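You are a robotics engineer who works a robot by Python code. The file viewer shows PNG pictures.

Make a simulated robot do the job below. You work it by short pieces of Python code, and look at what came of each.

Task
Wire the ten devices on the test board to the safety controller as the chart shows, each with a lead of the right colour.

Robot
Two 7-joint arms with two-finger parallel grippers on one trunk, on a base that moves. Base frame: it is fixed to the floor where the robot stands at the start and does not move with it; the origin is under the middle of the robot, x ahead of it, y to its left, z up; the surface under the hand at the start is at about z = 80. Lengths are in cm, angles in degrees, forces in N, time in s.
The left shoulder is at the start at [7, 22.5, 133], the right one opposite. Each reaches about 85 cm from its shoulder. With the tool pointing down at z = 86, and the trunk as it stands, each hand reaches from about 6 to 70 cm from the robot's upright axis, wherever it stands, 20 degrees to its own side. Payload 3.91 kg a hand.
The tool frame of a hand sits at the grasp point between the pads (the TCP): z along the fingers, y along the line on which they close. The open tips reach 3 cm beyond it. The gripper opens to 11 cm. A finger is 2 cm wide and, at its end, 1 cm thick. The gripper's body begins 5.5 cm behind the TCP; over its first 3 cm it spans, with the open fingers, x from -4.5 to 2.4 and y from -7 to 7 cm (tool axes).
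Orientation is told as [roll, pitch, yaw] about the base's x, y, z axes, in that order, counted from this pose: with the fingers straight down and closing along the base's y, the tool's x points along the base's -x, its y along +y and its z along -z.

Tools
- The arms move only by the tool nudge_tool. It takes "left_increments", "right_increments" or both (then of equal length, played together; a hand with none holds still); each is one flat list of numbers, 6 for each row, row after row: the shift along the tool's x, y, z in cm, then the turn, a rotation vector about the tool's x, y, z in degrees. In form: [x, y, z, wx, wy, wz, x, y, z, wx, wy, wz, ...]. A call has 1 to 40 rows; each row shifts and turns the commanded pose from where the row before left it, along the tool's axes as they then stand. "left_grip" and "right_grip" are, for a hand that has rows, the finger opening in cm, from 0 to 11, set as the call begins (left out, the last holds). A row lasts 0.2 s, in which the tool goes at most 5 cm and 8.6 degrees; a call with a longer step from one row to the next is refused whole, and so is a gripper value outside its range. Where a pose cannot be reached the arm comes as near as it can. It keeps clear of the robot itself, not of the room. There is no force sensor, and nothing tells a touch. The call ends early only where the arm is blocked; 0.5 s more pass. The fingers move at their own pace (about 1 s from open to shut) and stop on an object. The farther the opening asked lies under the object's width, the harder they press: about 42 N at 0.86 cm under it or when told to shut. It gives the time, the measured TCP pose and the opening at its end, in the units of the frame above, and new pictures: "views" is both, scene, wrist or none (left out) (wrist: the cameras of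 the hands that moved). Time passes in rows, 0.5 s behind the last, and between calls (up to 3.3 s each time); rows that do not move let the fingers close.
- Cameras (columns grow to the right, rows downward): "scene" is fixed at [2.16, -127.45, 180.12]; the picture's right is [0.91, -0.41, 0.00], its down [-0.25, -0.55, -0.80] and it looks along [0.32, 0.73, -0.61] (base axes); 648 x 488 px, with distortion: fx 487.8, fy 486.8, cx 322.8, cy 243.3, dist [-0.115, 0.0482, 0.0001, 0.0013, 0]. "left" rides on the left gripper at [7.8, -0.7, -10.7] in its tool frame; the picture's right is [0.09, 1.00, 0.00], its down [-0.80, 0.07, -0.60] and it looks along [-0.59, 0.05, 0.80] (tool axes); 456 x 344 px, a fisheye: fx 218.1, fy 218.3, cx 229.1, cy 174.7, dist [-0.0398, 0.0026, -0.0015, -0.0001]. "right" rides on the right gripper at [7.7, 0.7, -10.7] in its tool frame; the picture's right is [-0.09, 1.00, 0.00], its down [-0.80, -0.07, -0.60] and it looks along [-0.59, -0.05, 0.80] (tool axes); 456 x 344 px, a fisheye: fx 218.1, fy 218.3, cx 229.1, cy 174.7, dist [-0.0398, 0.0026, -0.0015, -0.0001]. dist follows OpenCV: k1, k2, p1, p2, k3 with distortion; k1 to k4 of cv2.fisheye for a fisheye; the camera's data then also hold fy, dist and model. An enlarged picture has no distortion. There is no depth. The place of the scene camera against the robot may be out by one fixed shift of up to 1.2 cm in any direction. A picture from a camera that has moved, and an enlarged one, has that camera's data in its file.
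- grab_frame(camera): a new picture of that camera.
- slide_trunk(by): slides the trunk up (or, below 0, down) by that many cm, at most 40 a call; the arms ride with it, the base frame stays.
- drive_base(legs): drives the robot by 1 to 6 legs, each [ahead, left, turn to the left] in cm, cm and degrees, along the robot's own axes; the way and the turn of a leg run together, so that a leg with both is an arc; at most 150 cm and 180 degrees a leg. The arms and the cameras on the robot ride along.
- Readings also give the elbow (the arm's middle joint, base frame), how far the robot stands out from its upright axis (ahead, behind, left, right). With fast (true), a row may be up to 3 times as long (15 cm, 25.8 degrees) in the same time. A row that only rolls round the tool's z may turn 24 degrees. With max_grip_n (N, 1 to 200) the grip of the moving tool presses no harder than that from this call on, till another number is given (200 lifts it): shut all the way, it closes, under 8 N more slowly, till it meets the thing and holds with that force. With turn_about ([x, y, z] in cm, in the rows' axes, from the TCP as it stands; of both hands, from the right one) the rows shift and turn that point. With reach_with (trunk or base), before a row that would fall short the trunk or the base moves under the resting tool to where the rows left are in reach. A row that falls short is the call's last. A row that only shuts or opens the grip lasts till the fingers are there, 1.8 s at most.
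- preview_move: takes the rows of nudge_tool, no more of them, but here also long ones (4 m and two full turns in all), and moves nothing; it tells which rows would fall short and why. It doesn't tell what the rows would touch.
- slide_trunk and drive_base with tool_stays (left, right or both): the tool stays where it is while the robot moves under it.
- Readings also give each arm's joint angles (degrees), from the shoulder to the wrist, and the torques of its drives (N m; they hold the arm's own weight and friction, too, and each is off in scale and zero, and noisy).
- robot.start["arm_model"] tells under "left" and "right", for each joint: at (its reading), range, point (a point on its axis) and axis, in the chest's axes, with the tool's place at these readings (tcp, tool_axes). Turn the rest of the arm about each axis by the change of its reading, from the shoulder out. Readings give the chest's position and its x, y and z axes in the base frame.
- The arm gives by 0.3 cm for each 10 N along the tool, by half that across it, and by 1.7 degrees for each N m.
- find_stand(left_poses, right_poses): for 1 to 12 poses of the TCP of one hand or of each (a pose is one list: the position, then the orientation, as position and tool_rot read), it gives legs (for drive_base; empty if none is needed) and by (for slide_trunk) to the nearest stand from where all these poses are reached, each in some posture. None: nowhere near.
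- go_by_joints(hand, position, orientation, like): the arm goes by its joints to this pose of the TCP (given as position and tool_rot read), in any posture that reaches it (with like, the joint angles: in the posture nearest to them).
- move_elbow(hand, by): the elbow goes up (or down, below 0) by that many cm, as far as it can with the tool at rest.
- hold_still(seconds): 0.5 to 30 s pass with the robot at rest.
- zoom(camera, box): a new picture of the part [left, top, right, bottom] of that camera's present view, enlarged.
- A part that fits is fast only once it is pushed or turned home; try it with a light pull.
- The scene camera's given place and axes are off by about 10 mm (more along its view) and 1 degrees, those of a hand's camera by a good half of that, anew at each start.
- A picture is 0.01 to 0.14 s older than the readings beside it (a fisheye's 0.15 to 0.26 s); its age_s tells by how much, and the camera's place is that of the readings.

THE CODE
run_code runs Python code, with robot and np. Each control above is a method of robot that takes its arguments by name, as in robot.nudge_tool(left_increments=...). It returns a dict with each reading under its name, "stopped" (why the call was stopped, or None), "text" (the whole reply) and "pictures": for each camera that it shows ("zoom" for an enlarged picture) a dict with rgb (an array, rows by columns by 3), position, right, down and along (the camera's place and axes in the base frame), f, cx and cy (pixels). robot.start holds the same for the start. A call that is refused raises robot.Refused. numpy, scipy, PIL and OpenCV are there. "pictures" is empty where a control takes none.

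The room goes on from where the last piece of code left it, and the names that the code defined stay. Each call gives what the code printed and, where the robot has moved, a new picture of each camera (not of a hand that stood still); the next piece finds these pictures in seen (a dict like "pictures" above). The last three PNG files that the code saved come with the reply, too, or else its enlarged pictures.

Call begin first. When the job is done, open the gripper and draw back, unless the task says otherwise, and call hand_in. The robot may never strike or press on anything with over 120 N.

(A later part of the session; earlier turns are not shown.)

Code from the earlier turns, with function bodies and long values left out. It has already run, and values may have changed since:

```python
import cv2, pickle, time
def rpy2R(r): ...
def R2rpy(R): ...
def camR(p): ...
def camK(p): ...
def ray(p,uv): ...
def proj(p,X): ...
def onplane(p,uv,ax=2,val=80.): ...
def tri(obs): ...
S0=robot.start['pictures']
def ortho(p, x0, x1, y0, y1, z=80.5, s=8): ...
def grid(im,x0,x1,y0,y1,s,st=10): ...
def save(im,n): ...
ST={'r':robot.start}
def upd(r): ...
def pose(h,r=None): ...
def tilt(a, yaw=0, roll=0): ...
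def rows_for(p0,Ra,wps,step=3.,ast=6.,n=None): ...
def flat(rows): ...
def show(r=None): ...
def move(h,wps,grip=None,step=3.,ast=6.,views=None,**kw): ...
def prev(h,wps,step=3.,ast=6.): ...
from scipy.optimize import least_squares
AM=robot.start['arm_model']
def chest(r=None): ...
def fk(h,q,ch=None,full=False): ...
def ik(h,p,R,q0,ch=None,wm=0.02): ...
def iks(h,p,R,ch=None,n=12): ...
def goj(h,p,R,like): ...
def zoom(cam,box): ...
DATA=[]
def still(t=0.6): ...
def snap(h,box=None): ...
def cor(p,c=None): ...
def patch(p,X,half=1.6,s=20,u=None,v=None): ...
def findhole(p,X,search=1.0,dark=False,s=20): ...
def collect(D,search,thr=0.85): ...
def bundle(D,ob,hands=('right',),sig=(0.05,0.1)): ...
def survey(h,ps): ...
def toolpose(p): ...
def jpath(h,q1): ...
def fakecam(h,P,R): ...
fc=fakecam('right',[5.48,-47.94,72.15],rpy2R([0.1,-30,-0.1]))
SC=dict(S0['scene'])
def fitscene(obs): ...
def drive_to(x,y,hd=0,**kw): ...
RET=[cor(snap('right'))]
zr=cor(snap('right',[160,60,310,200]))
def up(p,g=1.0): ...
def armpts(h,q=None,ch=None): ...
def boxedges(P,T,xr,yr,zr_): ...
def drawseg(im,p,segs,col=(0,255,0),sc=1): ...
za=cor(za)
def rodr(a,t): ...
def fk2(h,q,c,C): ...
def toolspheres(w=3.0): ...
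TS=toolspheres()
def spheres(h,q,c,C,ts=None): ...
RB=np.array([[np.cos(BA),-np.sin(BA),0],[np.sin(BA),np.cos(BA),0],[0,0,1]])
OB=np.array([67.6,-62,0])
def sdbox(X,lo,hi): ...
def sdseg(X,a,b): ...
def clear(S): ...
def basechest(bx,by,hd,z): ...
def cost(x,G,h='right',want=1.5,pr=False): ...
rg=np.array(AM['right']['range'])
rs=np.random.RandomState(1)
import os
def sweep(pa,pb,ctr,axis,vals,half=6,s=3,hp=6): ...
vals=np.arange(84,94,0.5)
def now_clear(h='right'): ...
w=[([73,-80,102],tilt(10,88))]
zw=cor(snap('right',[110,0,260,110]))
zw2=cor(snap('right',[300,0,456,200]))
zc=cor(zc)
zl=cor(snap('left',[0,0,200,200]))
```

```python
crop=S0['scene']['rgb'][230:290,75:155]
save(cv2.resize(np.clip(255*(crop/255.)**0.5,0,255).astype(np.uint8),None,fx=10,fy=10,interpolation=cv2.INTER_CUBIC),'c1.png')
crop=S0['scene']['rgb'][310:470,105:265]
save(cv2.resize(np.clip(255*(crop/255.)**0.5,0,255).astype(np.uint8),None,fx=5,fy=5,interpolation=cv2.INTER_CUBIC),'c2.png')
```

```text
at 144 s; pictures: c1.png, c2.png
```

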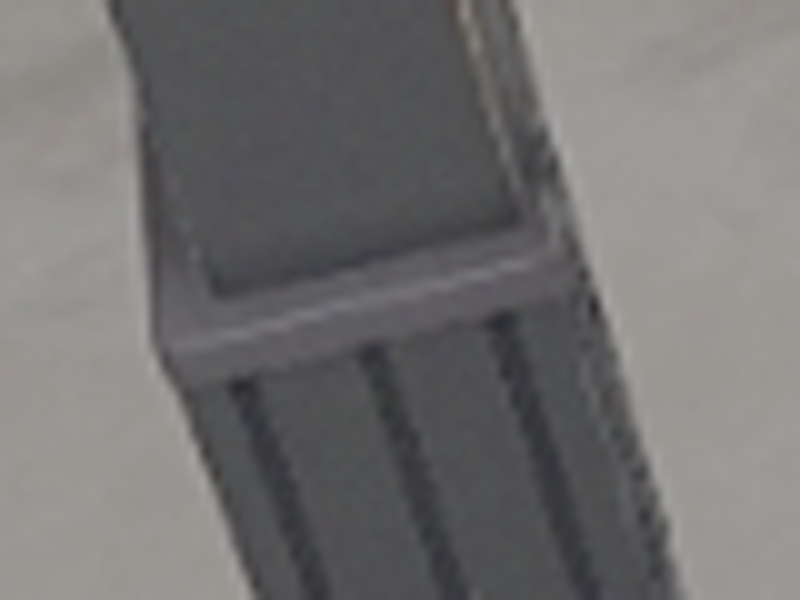

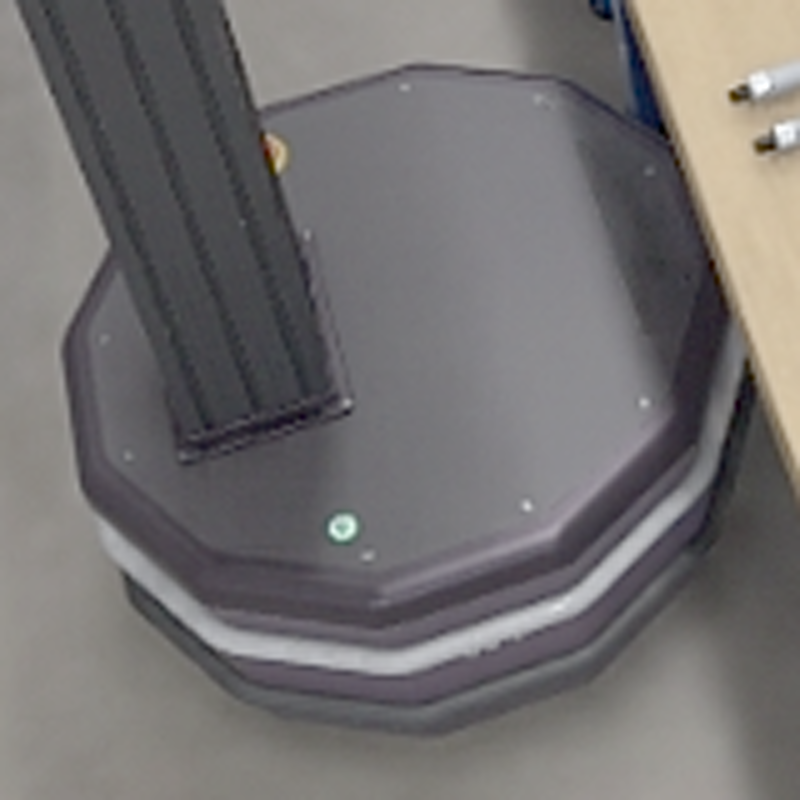

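```python
def inbase(p,b):
    C=rodr([0,0,1],np.radians(b[2])); o=dict(p); o['position']=C.T@(p['position']-[b[0],b[1],0])
    for k in('right','down','along'): o[k]=C.T@p[k]
    return o
A=inbase(cor(SC),(-0.02,0.18,-0.1)); B=inbase(zc,ST['r']['robot x, y, heading'])
cv=lambda u,v:(75+u/10-.45,230+v/10-.45); cw=lambda u,v:(105+u/5-.4,310+v/5-.4)
print(tri([(A,cv(165,355)),(B,(163,139))]),tri([(A,cv(565,250)),(B,(283,104))]))
print(tri([(A,cw(128,455)),(B,(235,483))]),tri([(A,cw(104,340)),(B,(216,401))]),tri([(A,cw(347,403)),(B,(364,445))]))
zt=tri([(A,cw(104,340)),(B,(216,401))])[0][2]
O=onplane(A,[cw(*u) for u in [(65,345),(82,490),(205,585),(380,610),(565,560),(695,440),(415,66),(560,78)]],2,zt-1.5); print(O,np.hypot(O[:,0],O[:,1]))
O=onplane(A,[cw(*u) for u in [(215,655),(400,675),(585,620),(715,495)]],2,zt-9); print(O,np.hypot(O[:,0],O[:,1]))
```

```text
(array([-16.75,  -6.6 ,  90.18]), [0.13109270736050901, 0.13109270736050857]) (array([-5.39, -7.15, 90.76]), [0.06682027792904098, 0.06682027792904188])
(array([-21.17,  -6.81,  26.  ]), [0.07412652570745167, 0.07412652570744942]) (array([-21.72,   5.37,  25.1 ]), [0.1283695575888021, 0.12836955758880836]) (array([-5.08, -8.67, 26.46]), [0.04707302957433588, 0.047073029574337844])
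[[-25.03   7.28  23.6 ]
 [-25.22  -6.78  23.6 ]
 [-17.77 -18.23  23.6 ]
 [ -6.41 -24.9   23.6 ]
 [  6.81 -25.92  23.6 ]
 [ 18.41 -19.69  23.6 ]
 [  6.75  26.31  23.6 ]
 [ 18.13  20.08  23.6 ]] [26.07 26.12 25.46 25.71 26.8  26.95 27.16 27.05]
[[-18.92 -19.06  16.1 ]
 [ -6.54 -25.71  16.1 ]
 [  7.13 -26.44  16.1 ]
 [ 19.17 -19.84  16.1 ]] [26.85 26.53 27.39 27.59]
at 144 s; pictures: none, as the robot has not moved
```

```python
WALL=19.7
def cost(x,G,h='right',want=1.5,pr=False,ymax=0.75,zmax=0.15):
    q=x[:7]; c,C=basechest(*x[7:]); S,P,T,pts=spheres(h,q,c,C); cl=clear(S)
    a=np.radians(x[9]); colx=x[7]+max(-6*np.cos(a)+6.5*np.sin(a),-4.5*np.cos(a)+4*np.sin(a))
    if pr: print({k:(round(float(v.min()),1),int(v.argmin())) for k,v in cl.items()},'z',T[:,2],'y',T[:,1],'x',T[:,0],'err',(P+2.2*T[:,2]-G),'col',round(colx,1))
    rg=np.array(AM[h]['range'])
    return np.r_[5*(P+2.2*T[:,2]-G),20*max(abs(T[2,1])-zmax,0),20*max(abs(T[1,1])-ymax,0),np.concatenate([np.maximum(want-v,0)**2 for v in cl.values()]),5*max(colx-16.0,0),0.2*np.maximum(4-np.minimum(q-rg[:,0],rg[:,1]-q),0),0.002*(x[10]-125)]
lo=np.r_[rg[:,0],0,-45.3,-10,103]; hi=np.r_[rg[:,1],19,-20,60,144]
res=[]
for G in (np.array([79.35,-51.5,81.2]),np.array([75.4,-51.0,81.2])):
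    for i in range(30):
        x0=np.r_[rs.uniform([20,20,-140,20,-80,-60,-170],[110,90,-30,80,60,90,170]),17,-43,25,115]
        s=least_squares(cost,x0,bounds=(lo,hi),args=(G,),max_nfev=80)
        if not any(np.abs(s.x-o[1]).max()<5 for o in res): res.append((s.cost,s.x,G))
res.sort(key=lambda o:o[0])
for cst,x,G in res[:8]: print(round(cst,2),G,x.round(0)); cost(x,G,pr=True)
print(len(TS))
```

```text
4.93 [ 75.4 -51.   81.2] [  73.   65.  -79.   80.  -81.   25. -156.   18.  -45.   29.  114.]
{'board': (0.3, 78), 'dev': (4.0, 79), 'foot': (4.1, 62), 'strut': (0.4, 81), 'wall': (0.5, 72), 'table': (5.8, 64)} z [-0.32  0.41 -0.85] y [ 0.92  0.36 -0.16] x [-0.24  0.84  0.49] err [0.08 0.08 0.07] col 16.1
6.29 [ 75.4 -51.   81.2] [ 72.  65. -78.  80. -81.  24.  17.  18. -45.  29. 114.]
{'board': (0.3, 78), 'dev': (4.0, 79), 'foot': (4.4, 68), 'strut': (0.3, 81), 'wall': (0.5, 72), 'table': (6.3, 17)} z [-0.31  0.41 -0.86] y [-0.89 -0.45  0.11] x [ 0.34 -0.8  -0.5 ] err [0.11 0.04 0.08] col 16.1
9.66 [ 79.35 -51.5   81.2 ] [  55.   60.  -55.   81.  -82.    3. -163.   18.  -45.   26.  116.]
{'board': (0.3, 79), 'dev': (3.9, 79), 'foot': (5.0, 62), 'strut': (0.1, 69), 'wall': (0.1, 58), 'table': (7.1, 62)} z [-0.09  0.35 -0.93] y [0.92 0.39 0.06] x [-0.39  0.85  0.36] err [-0.19  0.05  0.07] col 16.1
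9.74 [ 79.35 -51.5   81.2 ] [ 55.  60. -55.  81. -82.   3.  17.  18. -45.  26. 116.]
{'board': (0.3, 79), 'dev': (3.9, 79), 'foot': (5.2, 59), 'strut': (0.1, 69), 'wall': (0.1, 19), 'table': (7.4, 59)} z [-0.09  0.35 -0.93] y [-0.92 -0.39 -0.06] x [ 0.39 -0.85 -0.36] err [-0.19  0.05  0.07] col 16.1
10.27 [ 79.35 -51.5   81.2 ] [  55.   60.  -55.   81.  -82.    2. -113.   18.  -45.   26.  116.]
{'board': (0.3, 79), 'dev': (3.9, 79), 'foot': (4.8, 56), 'strut': (0.0, 69), 'wall': (0.1, 61), 'table': (6.5, 56)} z [-0.09  0.35 -0.93] y [ 0.88 -0.4  -0.24] x [0.46 0.84 0.27] err [-0.13 -0.03  0.1 ] col 16.1
11.73 [ 79.35 -51.5   81.2 ] [ 57.  61. -57.  80. -82.   3.  98.  18. -45.  27. 116.]
{'board': (0.3, 78), 'dev': (3.8, 79), 'foot': (3.6, 17), 'strut': (0.4, 69), 'wall': (1.1, 72), 'table': (6.1, 17)} z [-0.1   0.34 -0.94] y [-0.52  0.78  0.34] x [-0.85 -0.52 -0.1 ] err [ 0.09 -0.07  0.03] col 16.1
29.22 [ 75.4 -51.   81.2] [ 59.  63. -63.  80. -84.  14.  90.  18. -45.  28. 117.]
{'board': (-0.1, 78), 'dev': (3.6, 79), 'foot': (3.0, 17), 'strut': (0.1, 81), 'wall': (0.7, 72), 'table': (5.3, 17)} z [-0.27  0.36 -0.89] y [-0.6   0.66  0.45] x [-0.75 -0.66 -0.04] err [ 0.25 -0.08  0.11] col 16.3
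59.79 [ 79.35 -51.5   81.2 ] [ 71.   1. -56.  14.  24. -74.  85.   0. -20.   3. 106.]
{'board': (-0.9, 72), 'dev': (-0.0, 71), 'foot': (7.1, 0), 'strut': (8.1, 0), 'wall': (4.7, 59), 'table': (-0.3, 68)} z [ 0.36 -0.78 -0.52] y [0.93 0.27 0.24] x [ 0.05  0.57 -0.82] err [ 0.29 -0.02  0.05] col -4.3
69
at 144 s; pictures: none, as the robot has not moved
```

```python
def costL(x,G,pr=False):
    r=cost(x,G,'left',pr=pr); a=np.radians(-x[9]); colx=x[7]+max(-6*np.cos(a)+6.5*np.sin(a),-4.5*np.cos(a)+4*np.sin(a))
    r[-9]=5*max(colx-13.3,0); return r
loL=np.r_[rg[:,0],0,-140,-60,103]; hiL=np.r_[rg[:,1],17,-120,10,144]; resL=[]
for G in (np.array([79.35,-51.5,81.2]),np.array([75.4,-51.0,81.2])):
    for i in range(16):
        x0=np.r_[rs.uniform([40,-10,-140,3,-80,-100,-170],[110,40,140,30,80,100,170]),15,-121,-25,110]
        s=least_squares(costL,x0,bounds=(loL,hiL),args=(G,),max_nfev=80)
        if not any(np.abs(s.x-o[1]).max()<5 for o in resL): resL.append((s.cost,s.x,G))
resL.sort(key=lambda o:o[0])
for cst,x,G in resL[:3]: print(round(cst,2),G,x.round(0)); costL(x,G,pr=True)
w=[([46,5,112],tilt(10,-10)),([42,14,120],tilt(15,0))]
print(prev('left',w))
```

```text
10.17 [ 79.35 -51.5   81.2 ] [ 114.   68.  147.   21.  -23.   64. -135.   15. -120.  -31.  103.]
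{'board': (2.4, 81), 'dev': (6.0, 82), 'foot': (5.2, 59), 'strut': (0.0, 70), 'wall': (0.3, 19), 'table': (7.3, 59)} z [-0.06  0.41 -0.91] y [-0.96 -0.27 -0.05] x [ 0.26 -0.87 -0.41] err [-0.13  0.03  0.15] col 9.4
17.96 [ 75.4 -51.   81.2] [  78.   63.  -18.    2.   31.  -83.   50.   16. -120.  -25.  103.]
{'board': (2.9, 81), 'dev': (6.1, 58), 'foot': (4.0, 68), 'strut': (-0.3, 66), 'wall': (1.1, 70), 'table': (6.5, 17)} z [-0.28  0.45 -0.85] y [-0.9  -0.44  0.06] x [ 0.34 -0.78 -0.53] err [0.25 0.05 0.18] col 10.2
38.59 [ 75.4 -51.   81.2] [  74.   63.   -3.    2.   39.  -77.  -23.   16. -120.  -25.  106.]
{'board': (2.0, 81), 'dev': (4.6, 68), 'foot': (3.5, 17), 'strut': (-0.6, 71), 'wall': (2.9, 70), 'table': (5.7, 17)} z [-0.18  0.39 -0.9 ] y [-0.75  0.54  0.38] x [-0.64 -0.75 -0.19] err [ 0.3  -0.1   0.23] col 10.4
left hand would fall short: row 1, 2, 3, 4, 5, 6, 7, 8, 9, 10, 11, 12 (row 1: joint 4, 5 at its end (1 is at the shoulder); short by 1.3 cm and 1.0 degrees; another posture of the arm reaches the last pose; with reach_with the robot looks for a place from which the rows are in reach)
at 144 s; pictures: scene
```

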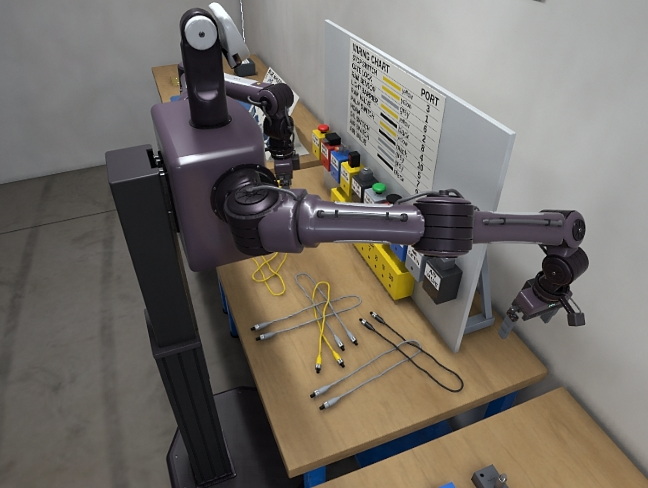

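```python
for q in ([60,110,-60,120,-60,0,129],[30,120,-30,110,-60,10,129],[70,110,-80,100,-60,10,129],[100,100,-120,90,-60,10,129]):
    print(q); jpath('left',np.array(q,float))
```

```text
[60, 110, -60, 120, -60, 0, 129]
[ 41. -13. 106.] [ 0.1 -0.  -1. ] wrist [ 40. -12. 125.] elb [ 23.  12. 133.]
[ 44. -12. 106.] [ 0.1 -0.1 -1. ] wrist [ 41. -10. 125.] elb [ 21.  12. 133.]
[ 46.  -9. 106.] [ 0.2 -0.1 -1. ] wrist [ 43.  -7. 125.] elb [ 19.  13. 133.]
[ 48.  -6. 107.] [ 0.3 -0.1 -1. ] wrist [ 44.  -4. 125.] elb [ 17.  12. 133.]
[ 50.  -2. 108.] [ 0.3 -0.1 -0.9] wrist [ 44.   0. 126.] elb [ 15.  12. 134.]
[ 52.   3. 110.] [ 0.4 -0.  -0.9] wrist [ 44.   4. 128.] elb [ 14.  12. 136.]
[ 53.   8. 113.] [ 0.5  0.  -0.9] wrist [ 44.   7. 130.] elb [ 12.  11. 138.]
[30, 120, -30, 110, -60, 10, 129]
[ 41. -13. 106.] [ 0.1 -0.  -1. ] wrist [ 40. -12. 125.] elb [ 23.  12. 133.]
[ 44. -11. 106.] [ 0.1 -0.1 -1. ] wrist [ 42.  -8. 125.] elb [ 21.  12. 133.]
[ 46.  -6. 107.] [ 0.2 -0.1 -1. ] wrist [ 43.  -4. 125.] elb [ 18.  12. 133.]
[ 48.  -1. 108.] [ 0.2 -0.1 -1. ] wrist [ 44.   1. 126.] elb [ 15.  12. 135.]
[ 49.   5. 111.] [ 0.3 -0.  -1. ] wrist [ 44.   6. 129.] elb [ 14.  11. 138.]
[ 51.  11. 115.] [ 0.4  0.1 -0.9] wrist [ 44.   9. 133.] elb [ 13.  10. 142.]
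[ 54.  15. 121.] [ 0.4  0.2 -0.9] wrist [ 46.  11. 138.] elb [ 14.   9. 146.]
[70, 110, -80, 100, -60, 10, 129]
[ 41. -13. 106.] [ 0.1 -0.  -1. ] wrist [ 40. -12. 125.] elb [ 23.  12. 133.]
[ 44. -11. 105.] [ 0.1 -0.1 -1. ] wrist [ 42.  -8. 124.] elb [ 21.  12. 133.]
[ 46.  -7. 105.] [ 0.1 -0.2 -1. ] wrist [ 44.  -4. 123.] elb [ 19.  13. 132.]
[ 48.  -2. 104.] [ 0.2 -0.2 -1. ] wrist [ 45.   1. 123.] elb [ 17.  12. 133.]
[ 49.   4. 104.] [ 0.2 -0.2 -1. ] wrist [ 45.   7. 122.] elb [ 15.  12. 133.]
[ 49.  11. 105.] [ 0.3 -0.1 -0.9] wrist [ 44.  13. 123.] elb [ 13.  12. 134.]
[ 48.  18. 106.] [ 0.3 -0.  -0.9] wrist [ 41.  19. 124.] elb [ 12.  11. 136.]
[100, 100, -120, 90, -60, 10, 129]
[ 41. -13. 106.] [ 0.1 -0.  -1. ] wrist [ 40. -12. 125.] elb [ 23.  12. 133.]
[ 44. -10. 104.] [ 0.1 -0.1 -1. ] wrist [ 43.  -8. 123.] elb [ 22.  12. 133.]
[ 46.  -7. 103.] [ 0.1 -0.2 -1. ] wrist [ 45.  -4. 122.] elb [ 21.  12. 132.]
[ 48.  -3. 101.] [ 0.1 -0.2 -1. ] wrist [ 47.   1. 120.] elb [ 20.  12. 132.]
[49.  2. 99.] [ 0.1 -0.2 -1. ] wrist [ 47.   7. 118.] elb [ 19.  12. 132.]
[49.  8. 97.] [ 0.2 -0.2 -1. ] wrist [ 46.  12. 116.] elb [ 17.  12. 131.]
[47. 15. 95.] [ 0.2 -0.2 -1. ] wrist [ 44.  18. 114.] elb [ 16.  12. 131.]
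at 144 s; pictures: none, as the robot has not moved
```

```python
def goq(h,q,pr=False):
    c,C=chest(); P,T,_,_=fk2(h,np.array(q,float),c,C); return goj(h,P,T,q)
goq('left',[35,118,-35,112,-60,8,129]); show()
STR=[]
for P,R in [([72,-76,106],tilt(58,88)),([76,-74,100],tilt(45,95))]:
    t=prev('right',[(P,R)]); print(t)
    if 'every' in t:
        move('right',[(P,R)],step=2,ast=6); still(); print(now_clear()); STR.append(cor(snap('right',[170,20,300,200])))
save(np.hstack([up(s,0.7) for s in STR]),'str.png')
```

```text
left [53.66, 13.76, 118.83] [-2.6, -26.9, 25.7] w 10.99 q [36.1, 117.4, -35.7, 112.0, -60.6, 7.7, 128.5] el [13.28, 9.45, 144.4]
right [72.81, -80.02, 101.99] [-0.1, -10.1, 88.0] w 11.0 q [97.7, 36.3, -126.0, 45.1, -67.8, 35.9, 14.4] el [43.55, -79.62, 135.28]
t 147.3 base [11.84, -40.25, -0.6] chest [12.46, -40.08, 132.79] stopped None
every row is in reach
{'board': (6.0, 7), 'dev': (10.1, 7), 'foot': (23.4, 7), 'strut': (10.2, 0), 'wall': (7.6, 19), 'table': (9.0, 0)}
every row is in reach
{'board': (7.2, 7), 'dev': (10.6, 7), 'foot': (17.0, 0), 'strut': (8.3, 0), 'wall': (2.7, 19), 'table': (9.0, 0)}
at 152 s; pictures: scene, right, left, str.png
```

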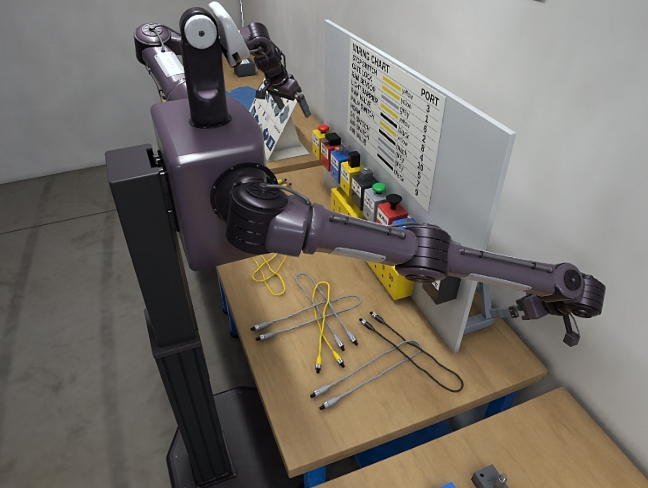

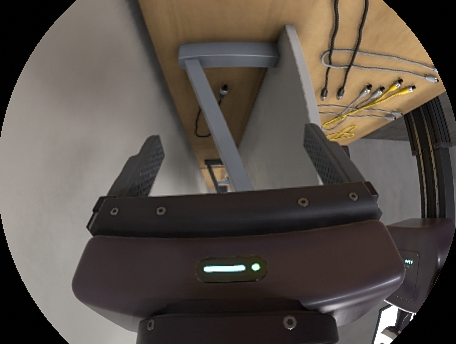

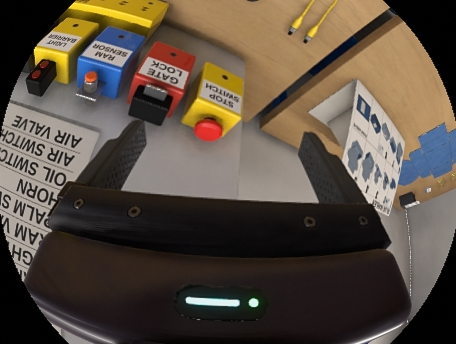

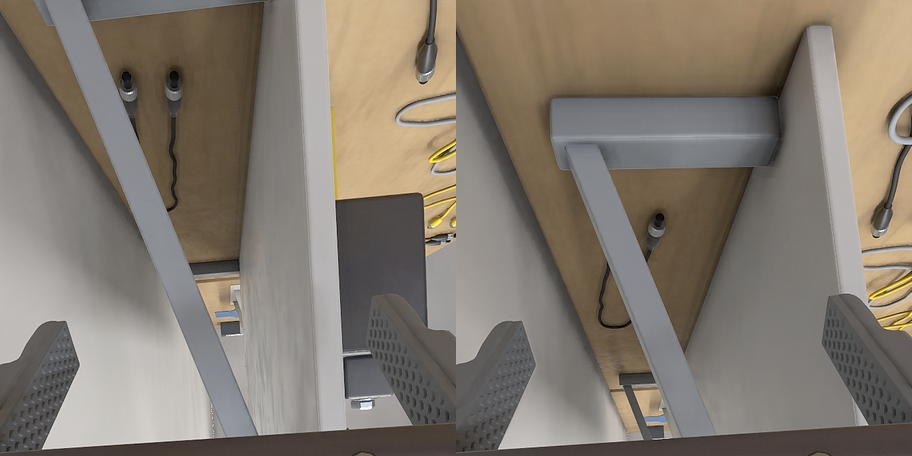

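```python
def W(Xb): return np.array(Xb,float)@RB.T+OB
def strut_edges(s,z0=82.4,z1=112):
    x0,k,a,y0,y1=s; E=[]
    for sx in(-1,1):
        for y in(y0,y1): E.append((W([x0+sx*a+k*(z0-82.4),y,z0]),W([x0+sx*a+k*(z1-82.4),y,z1])))
    return E
SO=[(STR[0],[(54,22),(226,437)],[(88,22),(257,435)]),(STR[1],[(110,147),(218,437)],[(143,146),(254,436)]),(zr,[(96,122),(210,414)],[(130,121),(247,412)]),(za,[(222.5,225),(235,320)],[(252.5,200),(263.5,330)])]
def f(s):
    out=[]
    for p,l,r_ in SO:
        E=[proj(p,np.array(e)) for e in strut_edges(s)]
        for pts,fn in((l,min),(r_,max)):
            for u,v in pts: out.append(fn(e[0,0]+(e[1,0]-e[0,0])*(v-e[0,1])/(e[1,1]-e[0,1]) for e in E)-u)
    return np.array(out)
s=least_squares(f,[12.9,-0.32,1.0,-0.6,1.4],loss='soft_l1'); print(s.x.round(3),s.fun); SP=s.x
ims=[]
for p in (STR[0],STR[1],zr):
    im=cv2.resize(up(p,0.7),None,fx=1.5,fy=1.5,interpolation=cv2.INTER_CUBIC); drawseg(im,p,strut_edges(SP),(0,255,0),1.5)
    drawseg(im,p,boxedges(OB,RB,(-1.3,0),(-5.6,20),(80,112)),(255,0,0),1.5); drawseg(im,p,boxedges(OB,RB,(0,14.7),(-1.3,2.1),(80,82.5)),(0,0,255),1.5); ims.append(im)
save(np.hstack(ims),'str.png')
print(tri([(STR[0],(175,75)),(STR[1],(203,219)),(zr,(219,189))]),tri([(STR[0],(127,76)),(zr,(169,191)),(RET[1],(202,146))]))
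```

```text
[13.05 -0.32  0.95 -1.05  1.06] [ 2.81  0.29  2.14 -0.34 -1.58  4.74  0.04  6.42 -1.1  -1.34 -3.05 -0.76  1.19 -1.95  0.23 -1.16]
(array([ 75.42, -50.94,  80.66]), [0.1356142806978174, 0.1409336916926471, 0.047144614933089316]) (array([ 79.44, -51.48,  80.54]), [0.1069322449092164, 0.04252538016957202, 0.07543789555785398])
at 152 s; pictures: none, as the robot has not moved
```

View /workdir/runs/start0/str.png

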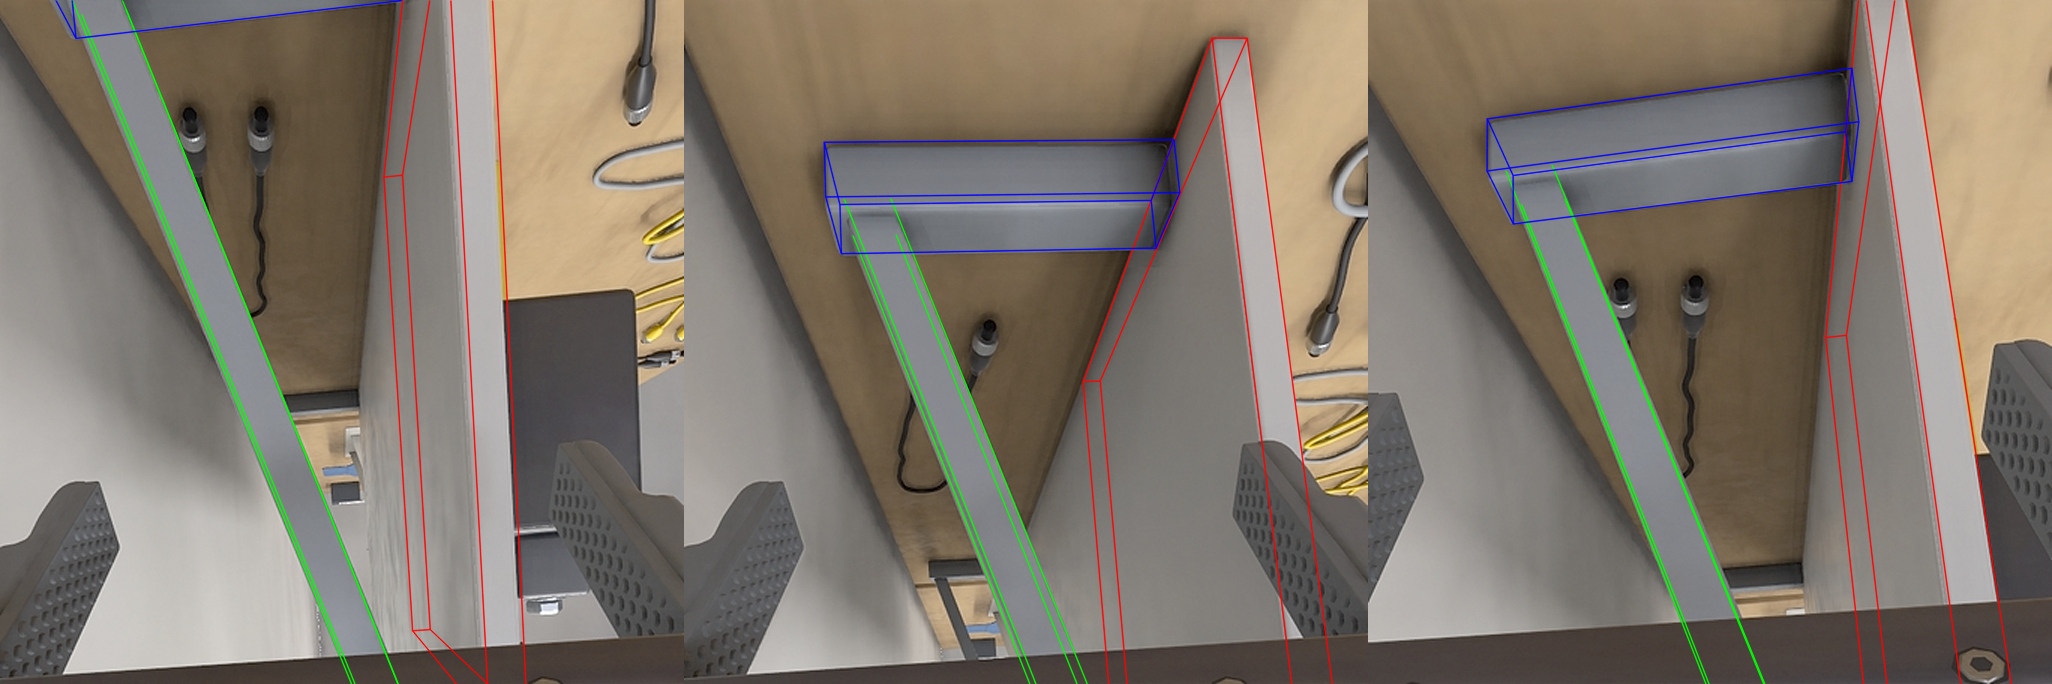

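```python
def armview(box,name,h='right'):
    z=dict(zoom('scene',box)); z['h']='scene'; z=cor(z)
    im=cv2.resize(up(z,0.6),None,fx=2,fy=2,interpolation=cv2.INTER_CUBIC)
    c,C=chest(); P,T,pts,axs=fk2(h,ST['r'][h+'_joint angles'],c,C); off=pose(h)[0]-P; print('fk off',off)
    pts=[x+off for x in pts]
    def circ(c,a,r):
        u=np.cross(a,[0.3,0.5,0.8]); u/=np.linalg.norm(u); v=np.cross(a,u); t=np.linspace(0,2*np.pi,25); Q=c+r*(np.outer(np.cos(t),u)+np.outer(np.sin(t),v)); return list(zip(Q[:-1],Q[1:]))
    for i,r,hl in((5,3.4,4.2),(4,3.4,4.2)):
        for s in(-1,1): drawseg(im,z,circ(pts[i]+s*hl*axs[i],axs[i],r),(0,255,0),2)
    d=pts[4]-pts[3]; d/=np.linalg.norm(d)
    for s in(0.3,0.5,0.7,0.85): drawseg(im,z,circ(pts[3]*(1-s)+pts[4]*s,d,3.0),(255,255,0),2)
    P0,T0=pose(h)
    drawseg(im,z,circ(P0-13*T0[:,2],T0[:,2],4.0),(0,255,255),2)
    drawseg(im,z,boxedges(P0,T0,(-2.4,2.4),(-7,7),(-11.5,-5.5)),(255,0,0),2)
    save(im,name)
armview([430,225,620,365],'arm.png')
move('right',[([68,-80,104],tilt(15,30))],step=2,ast=6); still(); show(); print(now_clear())
armview([400,170,620,350],'arm2.png')
```

```text
fk off [-0.15 -0.08 -0.09]
left [53.65, 13.75, 119.0] [-2.6, -26.9, 25.7] w 10.99 q [36.2, 117.1, -35.7, 111.9, -60.8, 7.4, 128.5] el [13.25, 9.41, 143.89]
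right [67.75, -79.95, 104.0] [0.0, -15.3, 30.0] w 11.0 q [90.6, 64.0, -96.9, 80.7, -68.7, 4.9, 77.0] el [33.39, -89.03, 132.59]
t 155.5 base [11.84, -40.25, -0.6] chest [12.3, -40.1, 132.86] stopped None
{'board': (6.6, 56), 'dev': (10.4, 56), 'foot': (23.1, 7), 'strut': (12.5, 56), 'wall': (15.0, 14), 'table': (9.0, 0)}
fk off [-0.06  0.02 -0.09]
at 155 s; pictures: scene, right, arm.png, arm2.png
```

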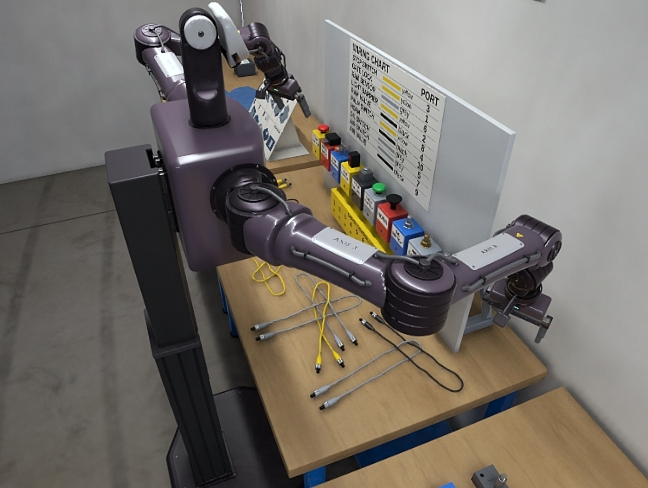

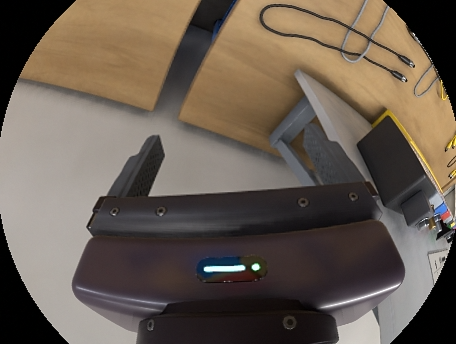

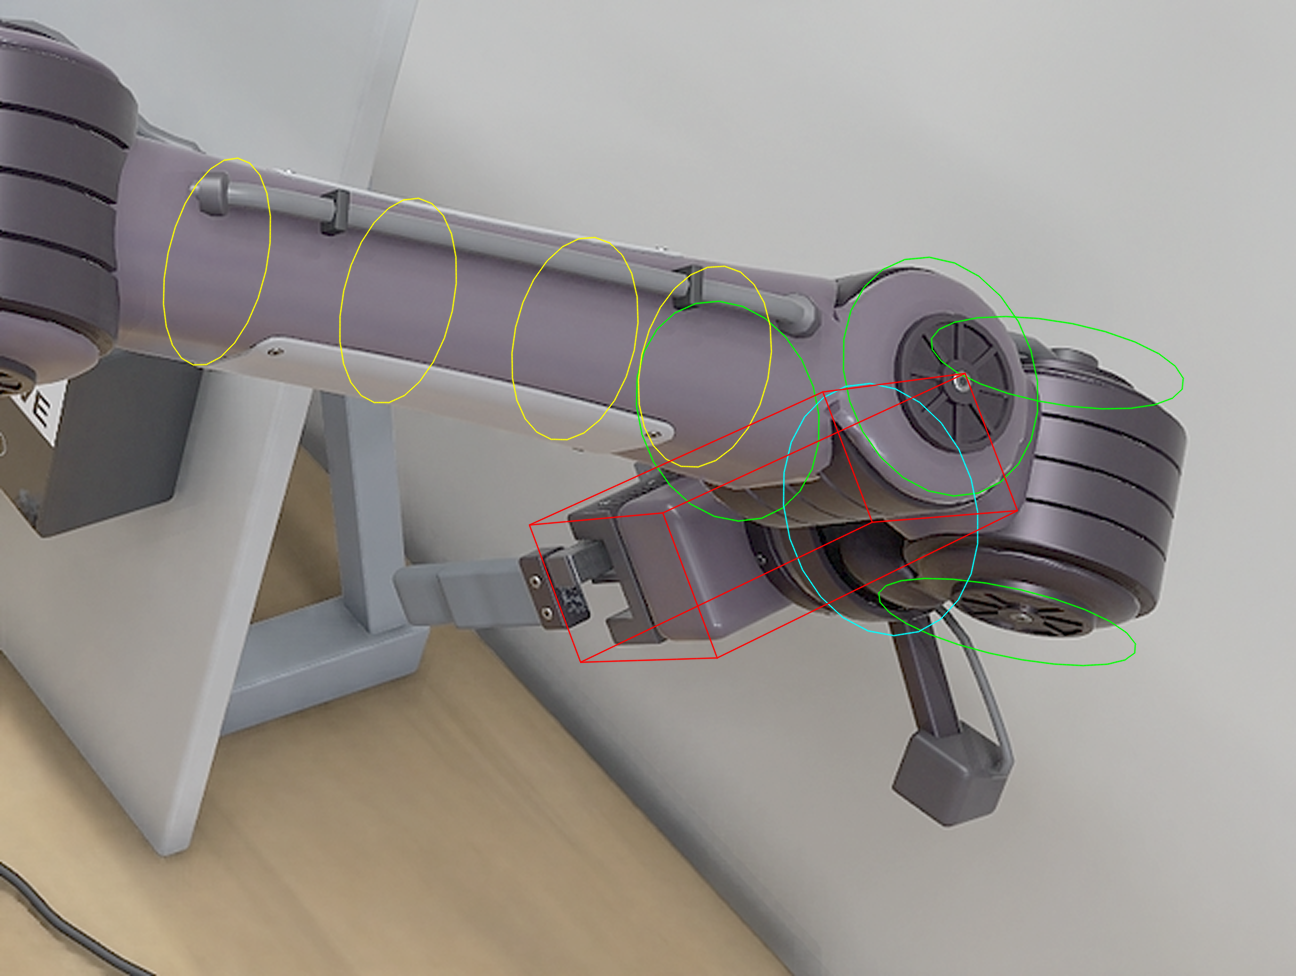

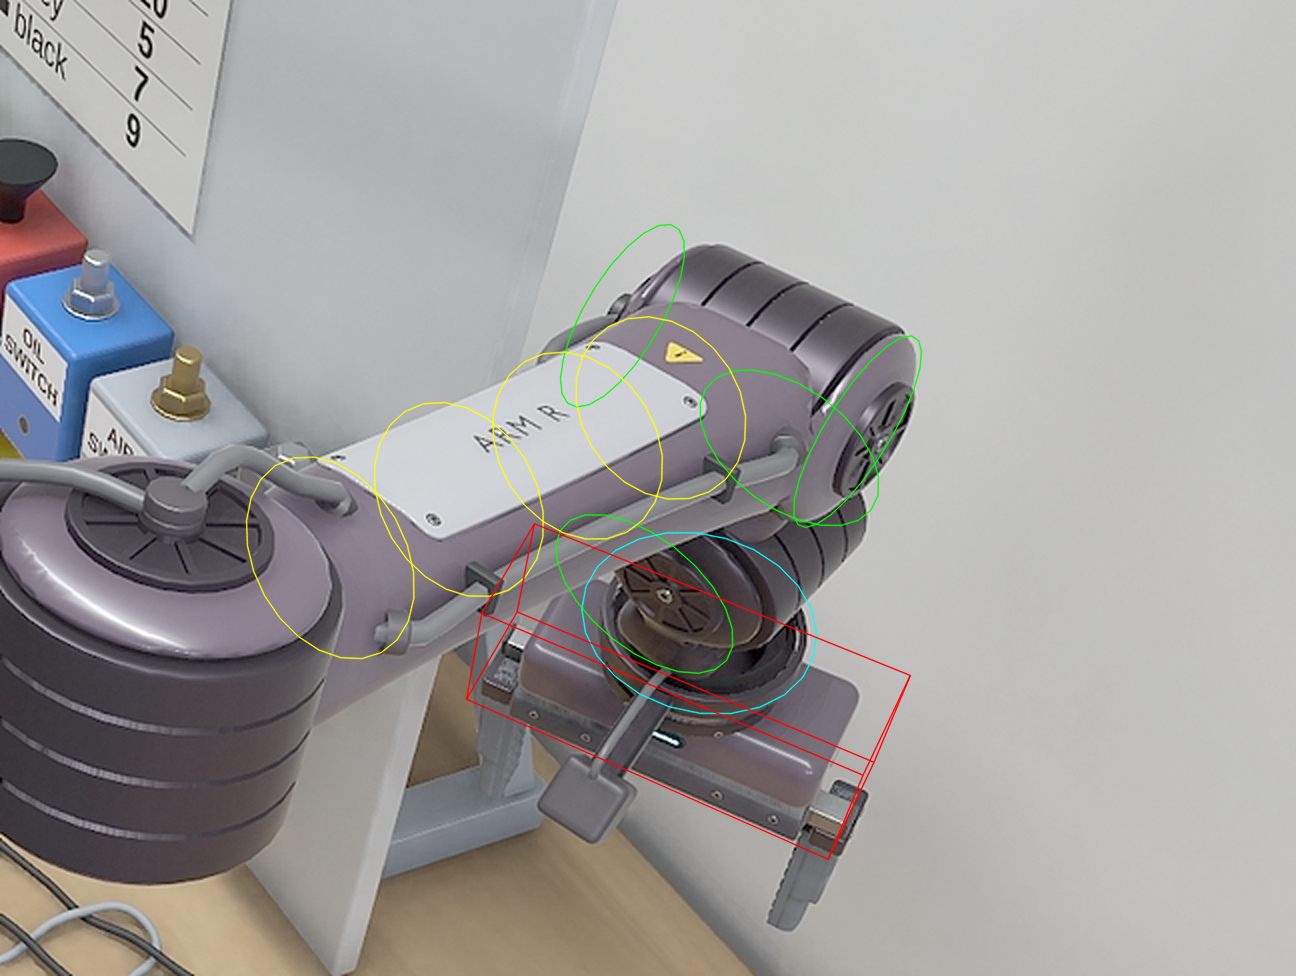

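```python
def boxpts(xr,yr,zr_,d=0.8):
    g=[np.linspace(a,b,max(2,int(np.ceil((b-a)/d))+1)) for a,b in(xr,yr,zr_)]
    G=np.stack(np.meshgrid(*g,indexing='ij'),-1).reshape(-1,3); m=np.zeros(len(G),bool)
    for i,(a,b) in enumerate((xr,yr,zr_)): m|=(G[:,i]==a)|(G[:,i]==b)
    return G[m]
def cylpts(prof,n=24):
    t=np.linspace(0,2*np.pi,n,endpoint=False); return np.vstack([np.c_[(r if np.isscalar(r) else r[0])*np.cos(t),(r if np.isscalar(r) else r[1])*np.sin(t),np.full(n,z)] for z,r in prof])
def toolpts(w):
    F=[]
    for s in(-1,1):
        yr=lambda a,b:tuple(sorted((s*(w/2+a),s*(w/2+b))))
        F+=[boxpts((-1,1),yr(0,1),(0,3)),boxpts((-1,1),yr(0,1.4),(-4.3,0)),boxpts((-1.3,1.3),yr(0,1.6),(-6.3,-4.3))]
    F=np.vstack(F)
    B=np.vstack([boxpts((-2.25,2.25),(-5.75,5.75),(-10.9,-6.2)),boxpts((-4.6,-2.2),(-1.5,1.5),(-10.5,-7)),cylpts([(-11,3.8),(-12,3.9),(-13,3.9),(-14,3.9),(-15,3.3)]),boxpts((3.5,8),(-0.2,1.2),(-13.2,-11.6)),boxpts((6.6,10.2),(-0.8,2.2),(-13.4,-9.8))])
    return F,B
TF,TB=toolpts(3.0)
J6=cylpts([(-3.9,1.0),(-3.6,2.2),(-3.1,3.1),(-2.4,3.55),(-1.2,3.55),(0,3.55),(1.2,3.55),(2.4,3.55),(3.1,3.1),(3.6,2.2),(3.9,1.0)])
J5=cylpts([(-4.5,1.0),(-4.3,2.0),(-3.9,2.9),(-3.2,3.3),(-1.6,3.3),(0,3.3),(1.6,3.3),(3.2,3.3),(3.9,2.9),(4.3,2.0),(4.5,1.0)])
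FA=cylpts([(z,(3.8,3.15)) for z in np.arange(2,24,0.9)])
EL=cylpts([(-5.5,3),(-4.3,5.1),(-2,5.1),(0,5.1),(2,5.1),(4.3,5.1),(5.5,3)],16)
UA=cylpts([(z,4.4) for z in np.arange(4,26,2.)],12)
def frame(z,x):
    z=z/np.linalg.norm(z); x=x-z*(x@z); x/=np.linalg.norm(x); return np.array([x,np.cross(z,x),z]).T
def cloud(h,q,c,C,off=0,tp=None):
    P,T,pts,axs=fk2(h,q,c,C); F,B=tp or (TF,TB)
    parts={'fing':P+F@T.T,'body':P+B@T.T,'j6':pts[5]+J6@frame(axs[5],axs[4]).T,'j5':pts[4]+J5@frame(axs[4],axs[5]).T,
      'fore':pts[4]+FA@frame(pts[3]-pts[4],axs[4]).T,'elb':pts[3]+EL@frame(axs[3],pts[4]-pts[3]).T,'upper':pts[3]+UA@frame(pts[1]-pts[3],axs[3]).T}
    return {k:v+off for k,v in parts.items()},P+off,T,pts
ang=np.arctan(0.32); RS=np.array([[np.cos(ang),0,-np.sin(ang)],[0,1,0],[np.sin(ang),0,np.cos(ang)]])
def sdf(Xw):
    X=(Xw-OB)@RB; Y=(X-[13.0,0.35,82.4])@RS
    return {'board':sdbox(X,(-1.3,-5.6,70),(0.05,86,142.2)),'dev':sdbox(X,(-7.3,-1.6,96),(-1,82,111)),'foot':sdbox(X,(0,-1.3,70),(14.7,2.0,82.5)),'strut':sdbox(Y,(-1,-1,-2),(1,1,42)),'wall':WALL-X[:,0],'table':Xw[:,2]-80}
def cltab(parts):
    out={}
    for k,v in parts.items():
        for o,d in sdf(v).items():
            if not(k=='fing' and o=='table'): out[k+'/'+o]=float(d.min())
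    return out
def worst(t,n=6): return {k:round(v,2) for k,v in sorted(t.items(),key=lambda a:a[1])[:n]}
def cost2(x,G,want=1.6,pr=False,ymax=0.7,zmax=0.15,colmax=16.0):
    q=x[:7]; c,C=basechest(*x[7:]); parts,P,T,pts=cloud('right',q,c,C); cl=cltab(parts)
    a=np.radians(x[9]); colx=x[7]+max(-6*np.cos(a)+6.5*np.sin(a),-4.5*np.cos(a)+4*np.sin(a))
    if pr: print(worst(cl),'z',T[:,2],'y',T[:,1],'x',T[:,0],'err',(P+2.2*T[:,2]-G),'col',round(colx,1))
    return np.r_[5*(P+2.2*T[:,2]-G),20*max(abs(T[2,1])-zmax,0),20*max(abs(T[1,1])-ymax,0),np.maximum(want-np.array(list(cl.values())),0)**2,5*max(colx-colmax,0),0.2*np.maximum(4-np.minimum(q-rg[:,0],rg[:,1]-q),0),0.002*(x[10]-125)]
t0=time.time(); res2=[]
seeds=[(o[1],o[2]) for o in res[:7]]+[(np.array(x,float),np.array([75.4,-51,81.2])) for x in ([9,27,16,58,-78,-14,144,18,-44,26,132],[16,41,-22,66,-62,7,-16,19,-44,19,131])]
for x0,G in seeds:
    s=least_squares(cost2,np.clip(x0,lo+.01,hi-.01),bounds=(lo,hi),args=(G,),max_nfev=50); res2.append((s.cost,s.x,G))
res2.sort(key=lambda o:o[0]); print(time.time()-t0)
for cst,x,G in res2: print(round(cst,2),G,x.round(0)); cost2(x,G,pr=True)
```

```text
6.556747198104858
1.56 [ 79.35 -51.5   81.2 ] [  56.   61.  -55.   79.  -81.    8. -150.   18.  -45.   26.  115.]
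{'body/strut': 0.53, 'body/wall': 0.68, 'fore/board': 0.74, 'j6/strut': 0.95, 'fore/strut': 0.96, 'j5/wall': 1.03} z [-0.11  0.43 -0.9 ] y [ 0.99  0.16 -0.05] x [-0.12  0.89  0.44] err [0.01 0.05 0.02] col 16.0
1.62 [ 79.35 -51.5   81.2 ] [ 55.  61. -53.  79. -82.   7.  23.  18. -45.  26. 115.]
{'body/strut': 0.61, 'body/wall': 0.64, 'fore/board': 0.69, 'j6/strut': 0.88, 'fore/strut': 0.92, 'j5/wall': 1.07} z [-0.11  0.42 -0.9 ] y [-0.96 -0.27 -0.01] x [ 0.25 -0.87 -0.43] err [-0.01  0.03  0.02] col 16.0
2.51 [ 79.35 -51.5   81.2 ] [  51.   58.  -51.   78.  -80.    3. -133.   18.  -45.   25.  118.]
{'body/strut': 0.39, 'fore/board': 0.49, 'j6/strut': 0.76, 'fore/strut': 0.81, 'body/wall': 0.92, 'j5/wall': 1.25} z [-0.09  0.41 -0.91] y [ 0.97 -0.15 -0.17] x [0.2  0.9  0.38] err [0.02 0.06 0.02] col 16.0
7.0 [ 75.4 -51.   81.2] [ 71.  66. -78.  81. -80.  25.   6.  18. -45.  28. 114.]
{'body/strut': 0.06, 'fore/strut': 0.11, 'fore/board': 0.3, 'j6/strut': 0.81, 'j5/wall': 0.96, 'body/wall': 1.23} z [-0.3   0.44 -0.85] y [-0.8  -0.59 -0.02] x [ 0.51 -0.68 -0.53] err [0.03 0.02 0.05] col 16.0
7.28 [ 75.4 -51.   81.2] [  73.   65.  -79.   80.  -81.   25. -156.   18.  -45.   29.  114.]
{'fore/strut': -0.03, 'fore/board': 0.22, 'j5/wall': 0.51, 'body/strut': 0.54, 'j6/wall': 1.21, 'j6/strut': 1.26} z [-0.32  0.41 -0.85] y [ 0.92  0.36 -0.16] x [-0.24  0.84  0.49] err [0.1  0.11 0.07] col 16.1
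13.35 [ 79.35 -51.5   81.2 ] [ 48.  55. -46.  78. -82.  -4.  93.  18. -45.  24. 118.]
{'fore/board': 0.1, 'fore/strut': 0.29, 'body/strut': 0.48, 'j6/strut': 0.56, 'j5/wall': 1.66, 'body/wall': 2.19} z [-0.06  0.36 -0.93] y [-0.55  0.77  0.33] x [-0.84 -0.53 -0.16] err [ 0.1  -0.07 -0.02] col 16.0
15.12 [ 75.4 -51.   81.2] [ 11.  30.  11.  50. -79.  -8. 149.  18. -43.  24. 134.]
{'body/strut': -0.68, 'body/foot': 0.48, 'body/board': 0.79, 'j6/strut': 1.72, 'j6/board': 2.25, 'fore/board': 2.64} z [ 0.05  0.79 -0.61] y [0.98 0.08 0.19] x [-0.2   0.61  0.77] err [-0.16  0.03  0.01] col 15.9
16.0 [ 75.4 -51.   81.2] [ 16.  42. -21.  65. -64.   8.  -7.  19. -44.  19. 131.]
{'body/strut': -0.76, 'j6/strut': 0.77, 'body/board': 0.98, 'body/table': 1.02, 'body/foot': 1.63, 'j6/board': 2.46} z [ 0.05  0.76 -0.65] y [-0.99 -0.06 -0.16] x [ 0.16 -0.65 -0.75] err [ 0.04 -0.08  0.02] col 16.0
29.86 [ 75.4 -51.   81.2] [ 57.  61. -61.  78. -84.  13.  92.  18. -45.  28. 118.]
{'fore/board': -0.15, 'fore/strut': 0.0, 'body/strut': 0.49, 'j5/wall': 0.74, 'j6/strut': 0.85, 'body/board': 1.85} z [-0.27  0.38 -0.89] y [-0.56  0.69  0.46] x [-0.79 -0.62 -0.02] err [ 0.18 -0.13 -0.  ] col 16.2
at 155 s; pictures: none, as the robot has not moved
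```

```python
XS=res2[0][1].copy(); print(XS)
def nowcl(tp=None,n=6):
    c,C=chest(); q=ST['r']['right_joint angles']; P,_,_,_=fk2('right',q,c,C)
    parts,P,T,pts=cloud('right',q,c,C,pose('right')[0]-P,tp); return worst(cltab(parts),n)
move('right',[([60,-88,110],tilt(5,70))],step=3); show()
r=upd(robot.drive_base(legs=[[0,0,26]],tool_stays='right')); show(); print(nowcl())
```

```text
[  56.2    61.42  -55.41   79.37  -80.62    8.16 -149.88   18.33  -45.3    25.96  115.1 ]
left [53.67, 13.72, 119.0] [-2.6, -26.9, 25.6] w 10.99 q [36.0, 117.0, -35.4, 111.8, -61.0, 7.5, 128.5] el [13.19, 9.71, 143.86]
right [59.93, -87.92, 109.97] [0.2, -4.9, 69.9] w 11.0 q [118.8, 68.2, -122.7, 79.9, -83.8, 15.5, 29.2] el [29.93, -90.07, 137.78]
t 157.4 base [11.84, -40.25, -0.6] chest [12.33, -40.14, 132.67] stopped None
left [47.8, 17.67, 118.95] [-2.6, -26.9, 31.5] w 10.99 q [36.0, 116.9, -35.6, 111.8, -60.8, 7.3, 128.5] el [8.39, 9.36, 144.13]
right [59.82, -87.97, 110.04] [0.0, -5.1, 70.0] w 11.0 q [137.9, 77.4, -141.2, 84.5, -84.4, 14.0, 28.8] el [29.84, -90.14, 137.52]
t 158.8 base [11.63, -40.41, 5.3] chest [12.21, -40.26, 132.88] stopped None
{'j5/board': 17.27, 'body/board': 17.36, 'j6/board': 18.83, 'fore/board': 19.79, 'fing/board': 20.09, 'body/wall': 20.57}
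at 159 s; pictures: scene, right, left
```

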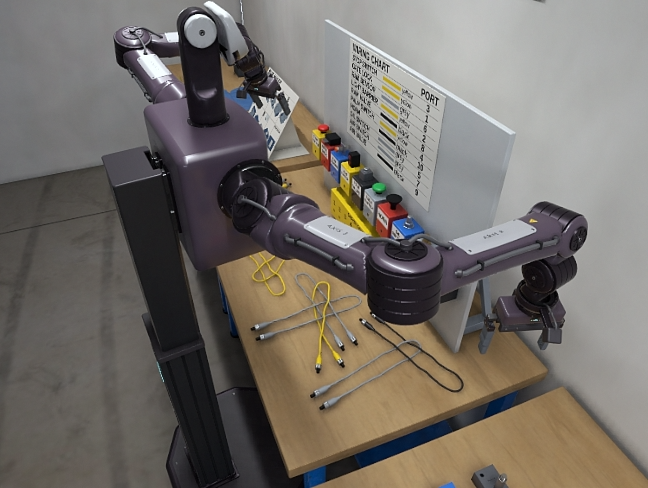

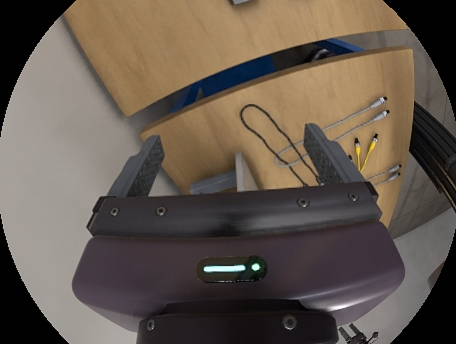

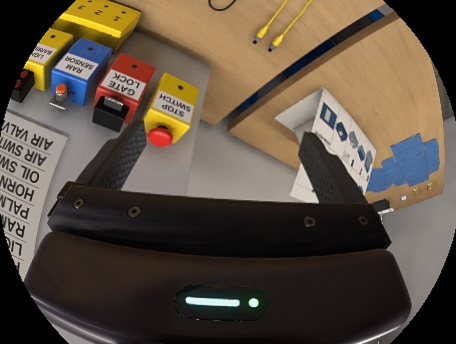

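```python
def planpath(xf,zs,wants,q_start=None,nsub=1):
    # greedy backward: from final posture upward, gain clearance with small joint change
    out=[xf[:7].copy()]; q=xf[:7].copy()
    for z,want in zip(zs,wants):
        c,C=basechest(*xf[7:10],z); qp=q.copy()
        def f(qq):
            cl=cltab(cloud('right',qq,c,C)[0])
            return np.r_[np.maximum(want-np.array(list(cl.values())),0)**2*2,0.06*(qq-qp),0.3*np.maximum(4-np.minimum(qq-rg[:,0],rg[:,1]-qq),0)]
        q=least_squares(f,q,max_nfev=40).x; out.append(q.copy())
        parts,P,T,pts=cloud('right',q,c,C); print(z,q.round(1),P.round(1),worst(cltab(parts),4))
    return out
PP=planpath(XS,[117,120,124,128,133,138,142],[1.5,2,2,2.5,2.5,3,3])
c,C=basechest(*XS[7:10],142)
for dq in ([0,0,0,0,0,0,0],[0,5,0,3,0,0,0],[0,10,0,5,0,0,0],[0,15,0,5,0,0,0],[0,25,0,5,0,0,0],[0,30,0,10,0,0,0]):
    parts,P,T,pts=cloud('right',PP[-1]+dq,c,C); print(dq,P.round(1),T[:,2],pts[3].round(0),worst(cltab(parts),3))
```

```text
117 [  55.9   63.5  -52.7   81.6  -80.1   16.8 -147.5] [ 78.7 -50.9  88.5] {'fore/board': 1.19, 'body/wall': 1.21, 'body/strut': 1.25, 'j5/wall': 1.42}
120 [  53.1   64.9  -48.6   83.1  -78.2   23.3 -142.2] [ 78.1 -49.8  93.6] {'fore/board': 1.62, 'body/strut': 1.72, 'body/wall': 1.75, 'j6/wall': 1.8}
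124 [  52.1   65.1  -47.4   83.2  -77.9   25.1 -141. ] [ 77.9 -49.6  98.1] {'fore/board': 1.71, 'body/strut': 1.79, 'j6/wall': 1.8, 'body/wall': 1.84}
128 [  53.7   68.6  -43.6   87.4  -79.5   28.5 -138.8] [ 77.7 -50.2 107.2] {'fore/board': 2.25, 'body/wall': 2.25, 'body/strut': 2.26, 'j6/wall': 2.3}
133 [  53.3   69.2  -43.8   87.5  -79.9   28.7 -138.9] [ 77.4 -50.7 111.8] {'fore/board': 2.39, 'body/wall': 2.41, 'j6/wall': 2.42, 'j5/wall': 3.02}
138 [  51.8   71.1  -44.6   88.1  -80.    29.  -139. ] [ 76.8 -52.3 115.5] {'fore/board': 2.84, 'j6/wall': 2.85, 'body/wall': 2.88, 'body/strut': 2.95}
142 [  51.5   71.5  -44.7   88.2  -80.    29.1 -139. ] [ 76.7 -52.6 119.3] {'fore/board': 2.92, 'j6/wall': 2.92, 'body/wall': 2.94, 'j5/wall': 3.4}
[0, 0, 0, 0, 0, 0, 0] [ 76.7 -52.6 119.3] [-0.19  0.67 -0.72] [ 55. -84. 137.] {'fore/board': 2.92, 'j6/wall': 2.92, 'body/wall': 2.94}
[0, 5, 0, 3, 0, 0, 0] [ 76.4 -55.4 120.1] [-0.15  0.64 -0.76] [ 54. -85. 138.] {'body/strut': 3.19, 'body/wall': 3.49, 'fore/board': 3.69}
[0, 10, 0, 5, 0, 0, 0] [ 76.4 -58.6 120.9] [-0.11  0.6  -0.79] [ 52. -87. 140.] {'body/board': 3.69, 'body/wall': 3.82, 'body/strut': 3.84}
[0, 15, 0, 5, 0, 0, 0] [ 77.  -62.4 121.8] [-0.05  0.57 -0.82] [ 51. -88. 141.] {'body/wall': 3.6, 'body/board': 3.96, 'fing/strut': 4.14}
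[0, 25, 0, 5, 0, 0, 0] [ 77.4 -70.1 124.2] [ 0.06  0.49 -0.87] [ 47. -90. 144.] {'body/wall': 3.86, 'body/board': 5.0, 'fing/wall': 6.54}
[0, 30, 0, 10, 0, 0, 0] [ 75.5 -71.4 125.2] [ 0.07  0.43 -0.9 ] [ 45. -90. 146.] {'body/board': 4.19, 'body/wall': 5.83, 'fing/board': 5.89}
at 159 s; pictures: none, as the robot has not moved
```

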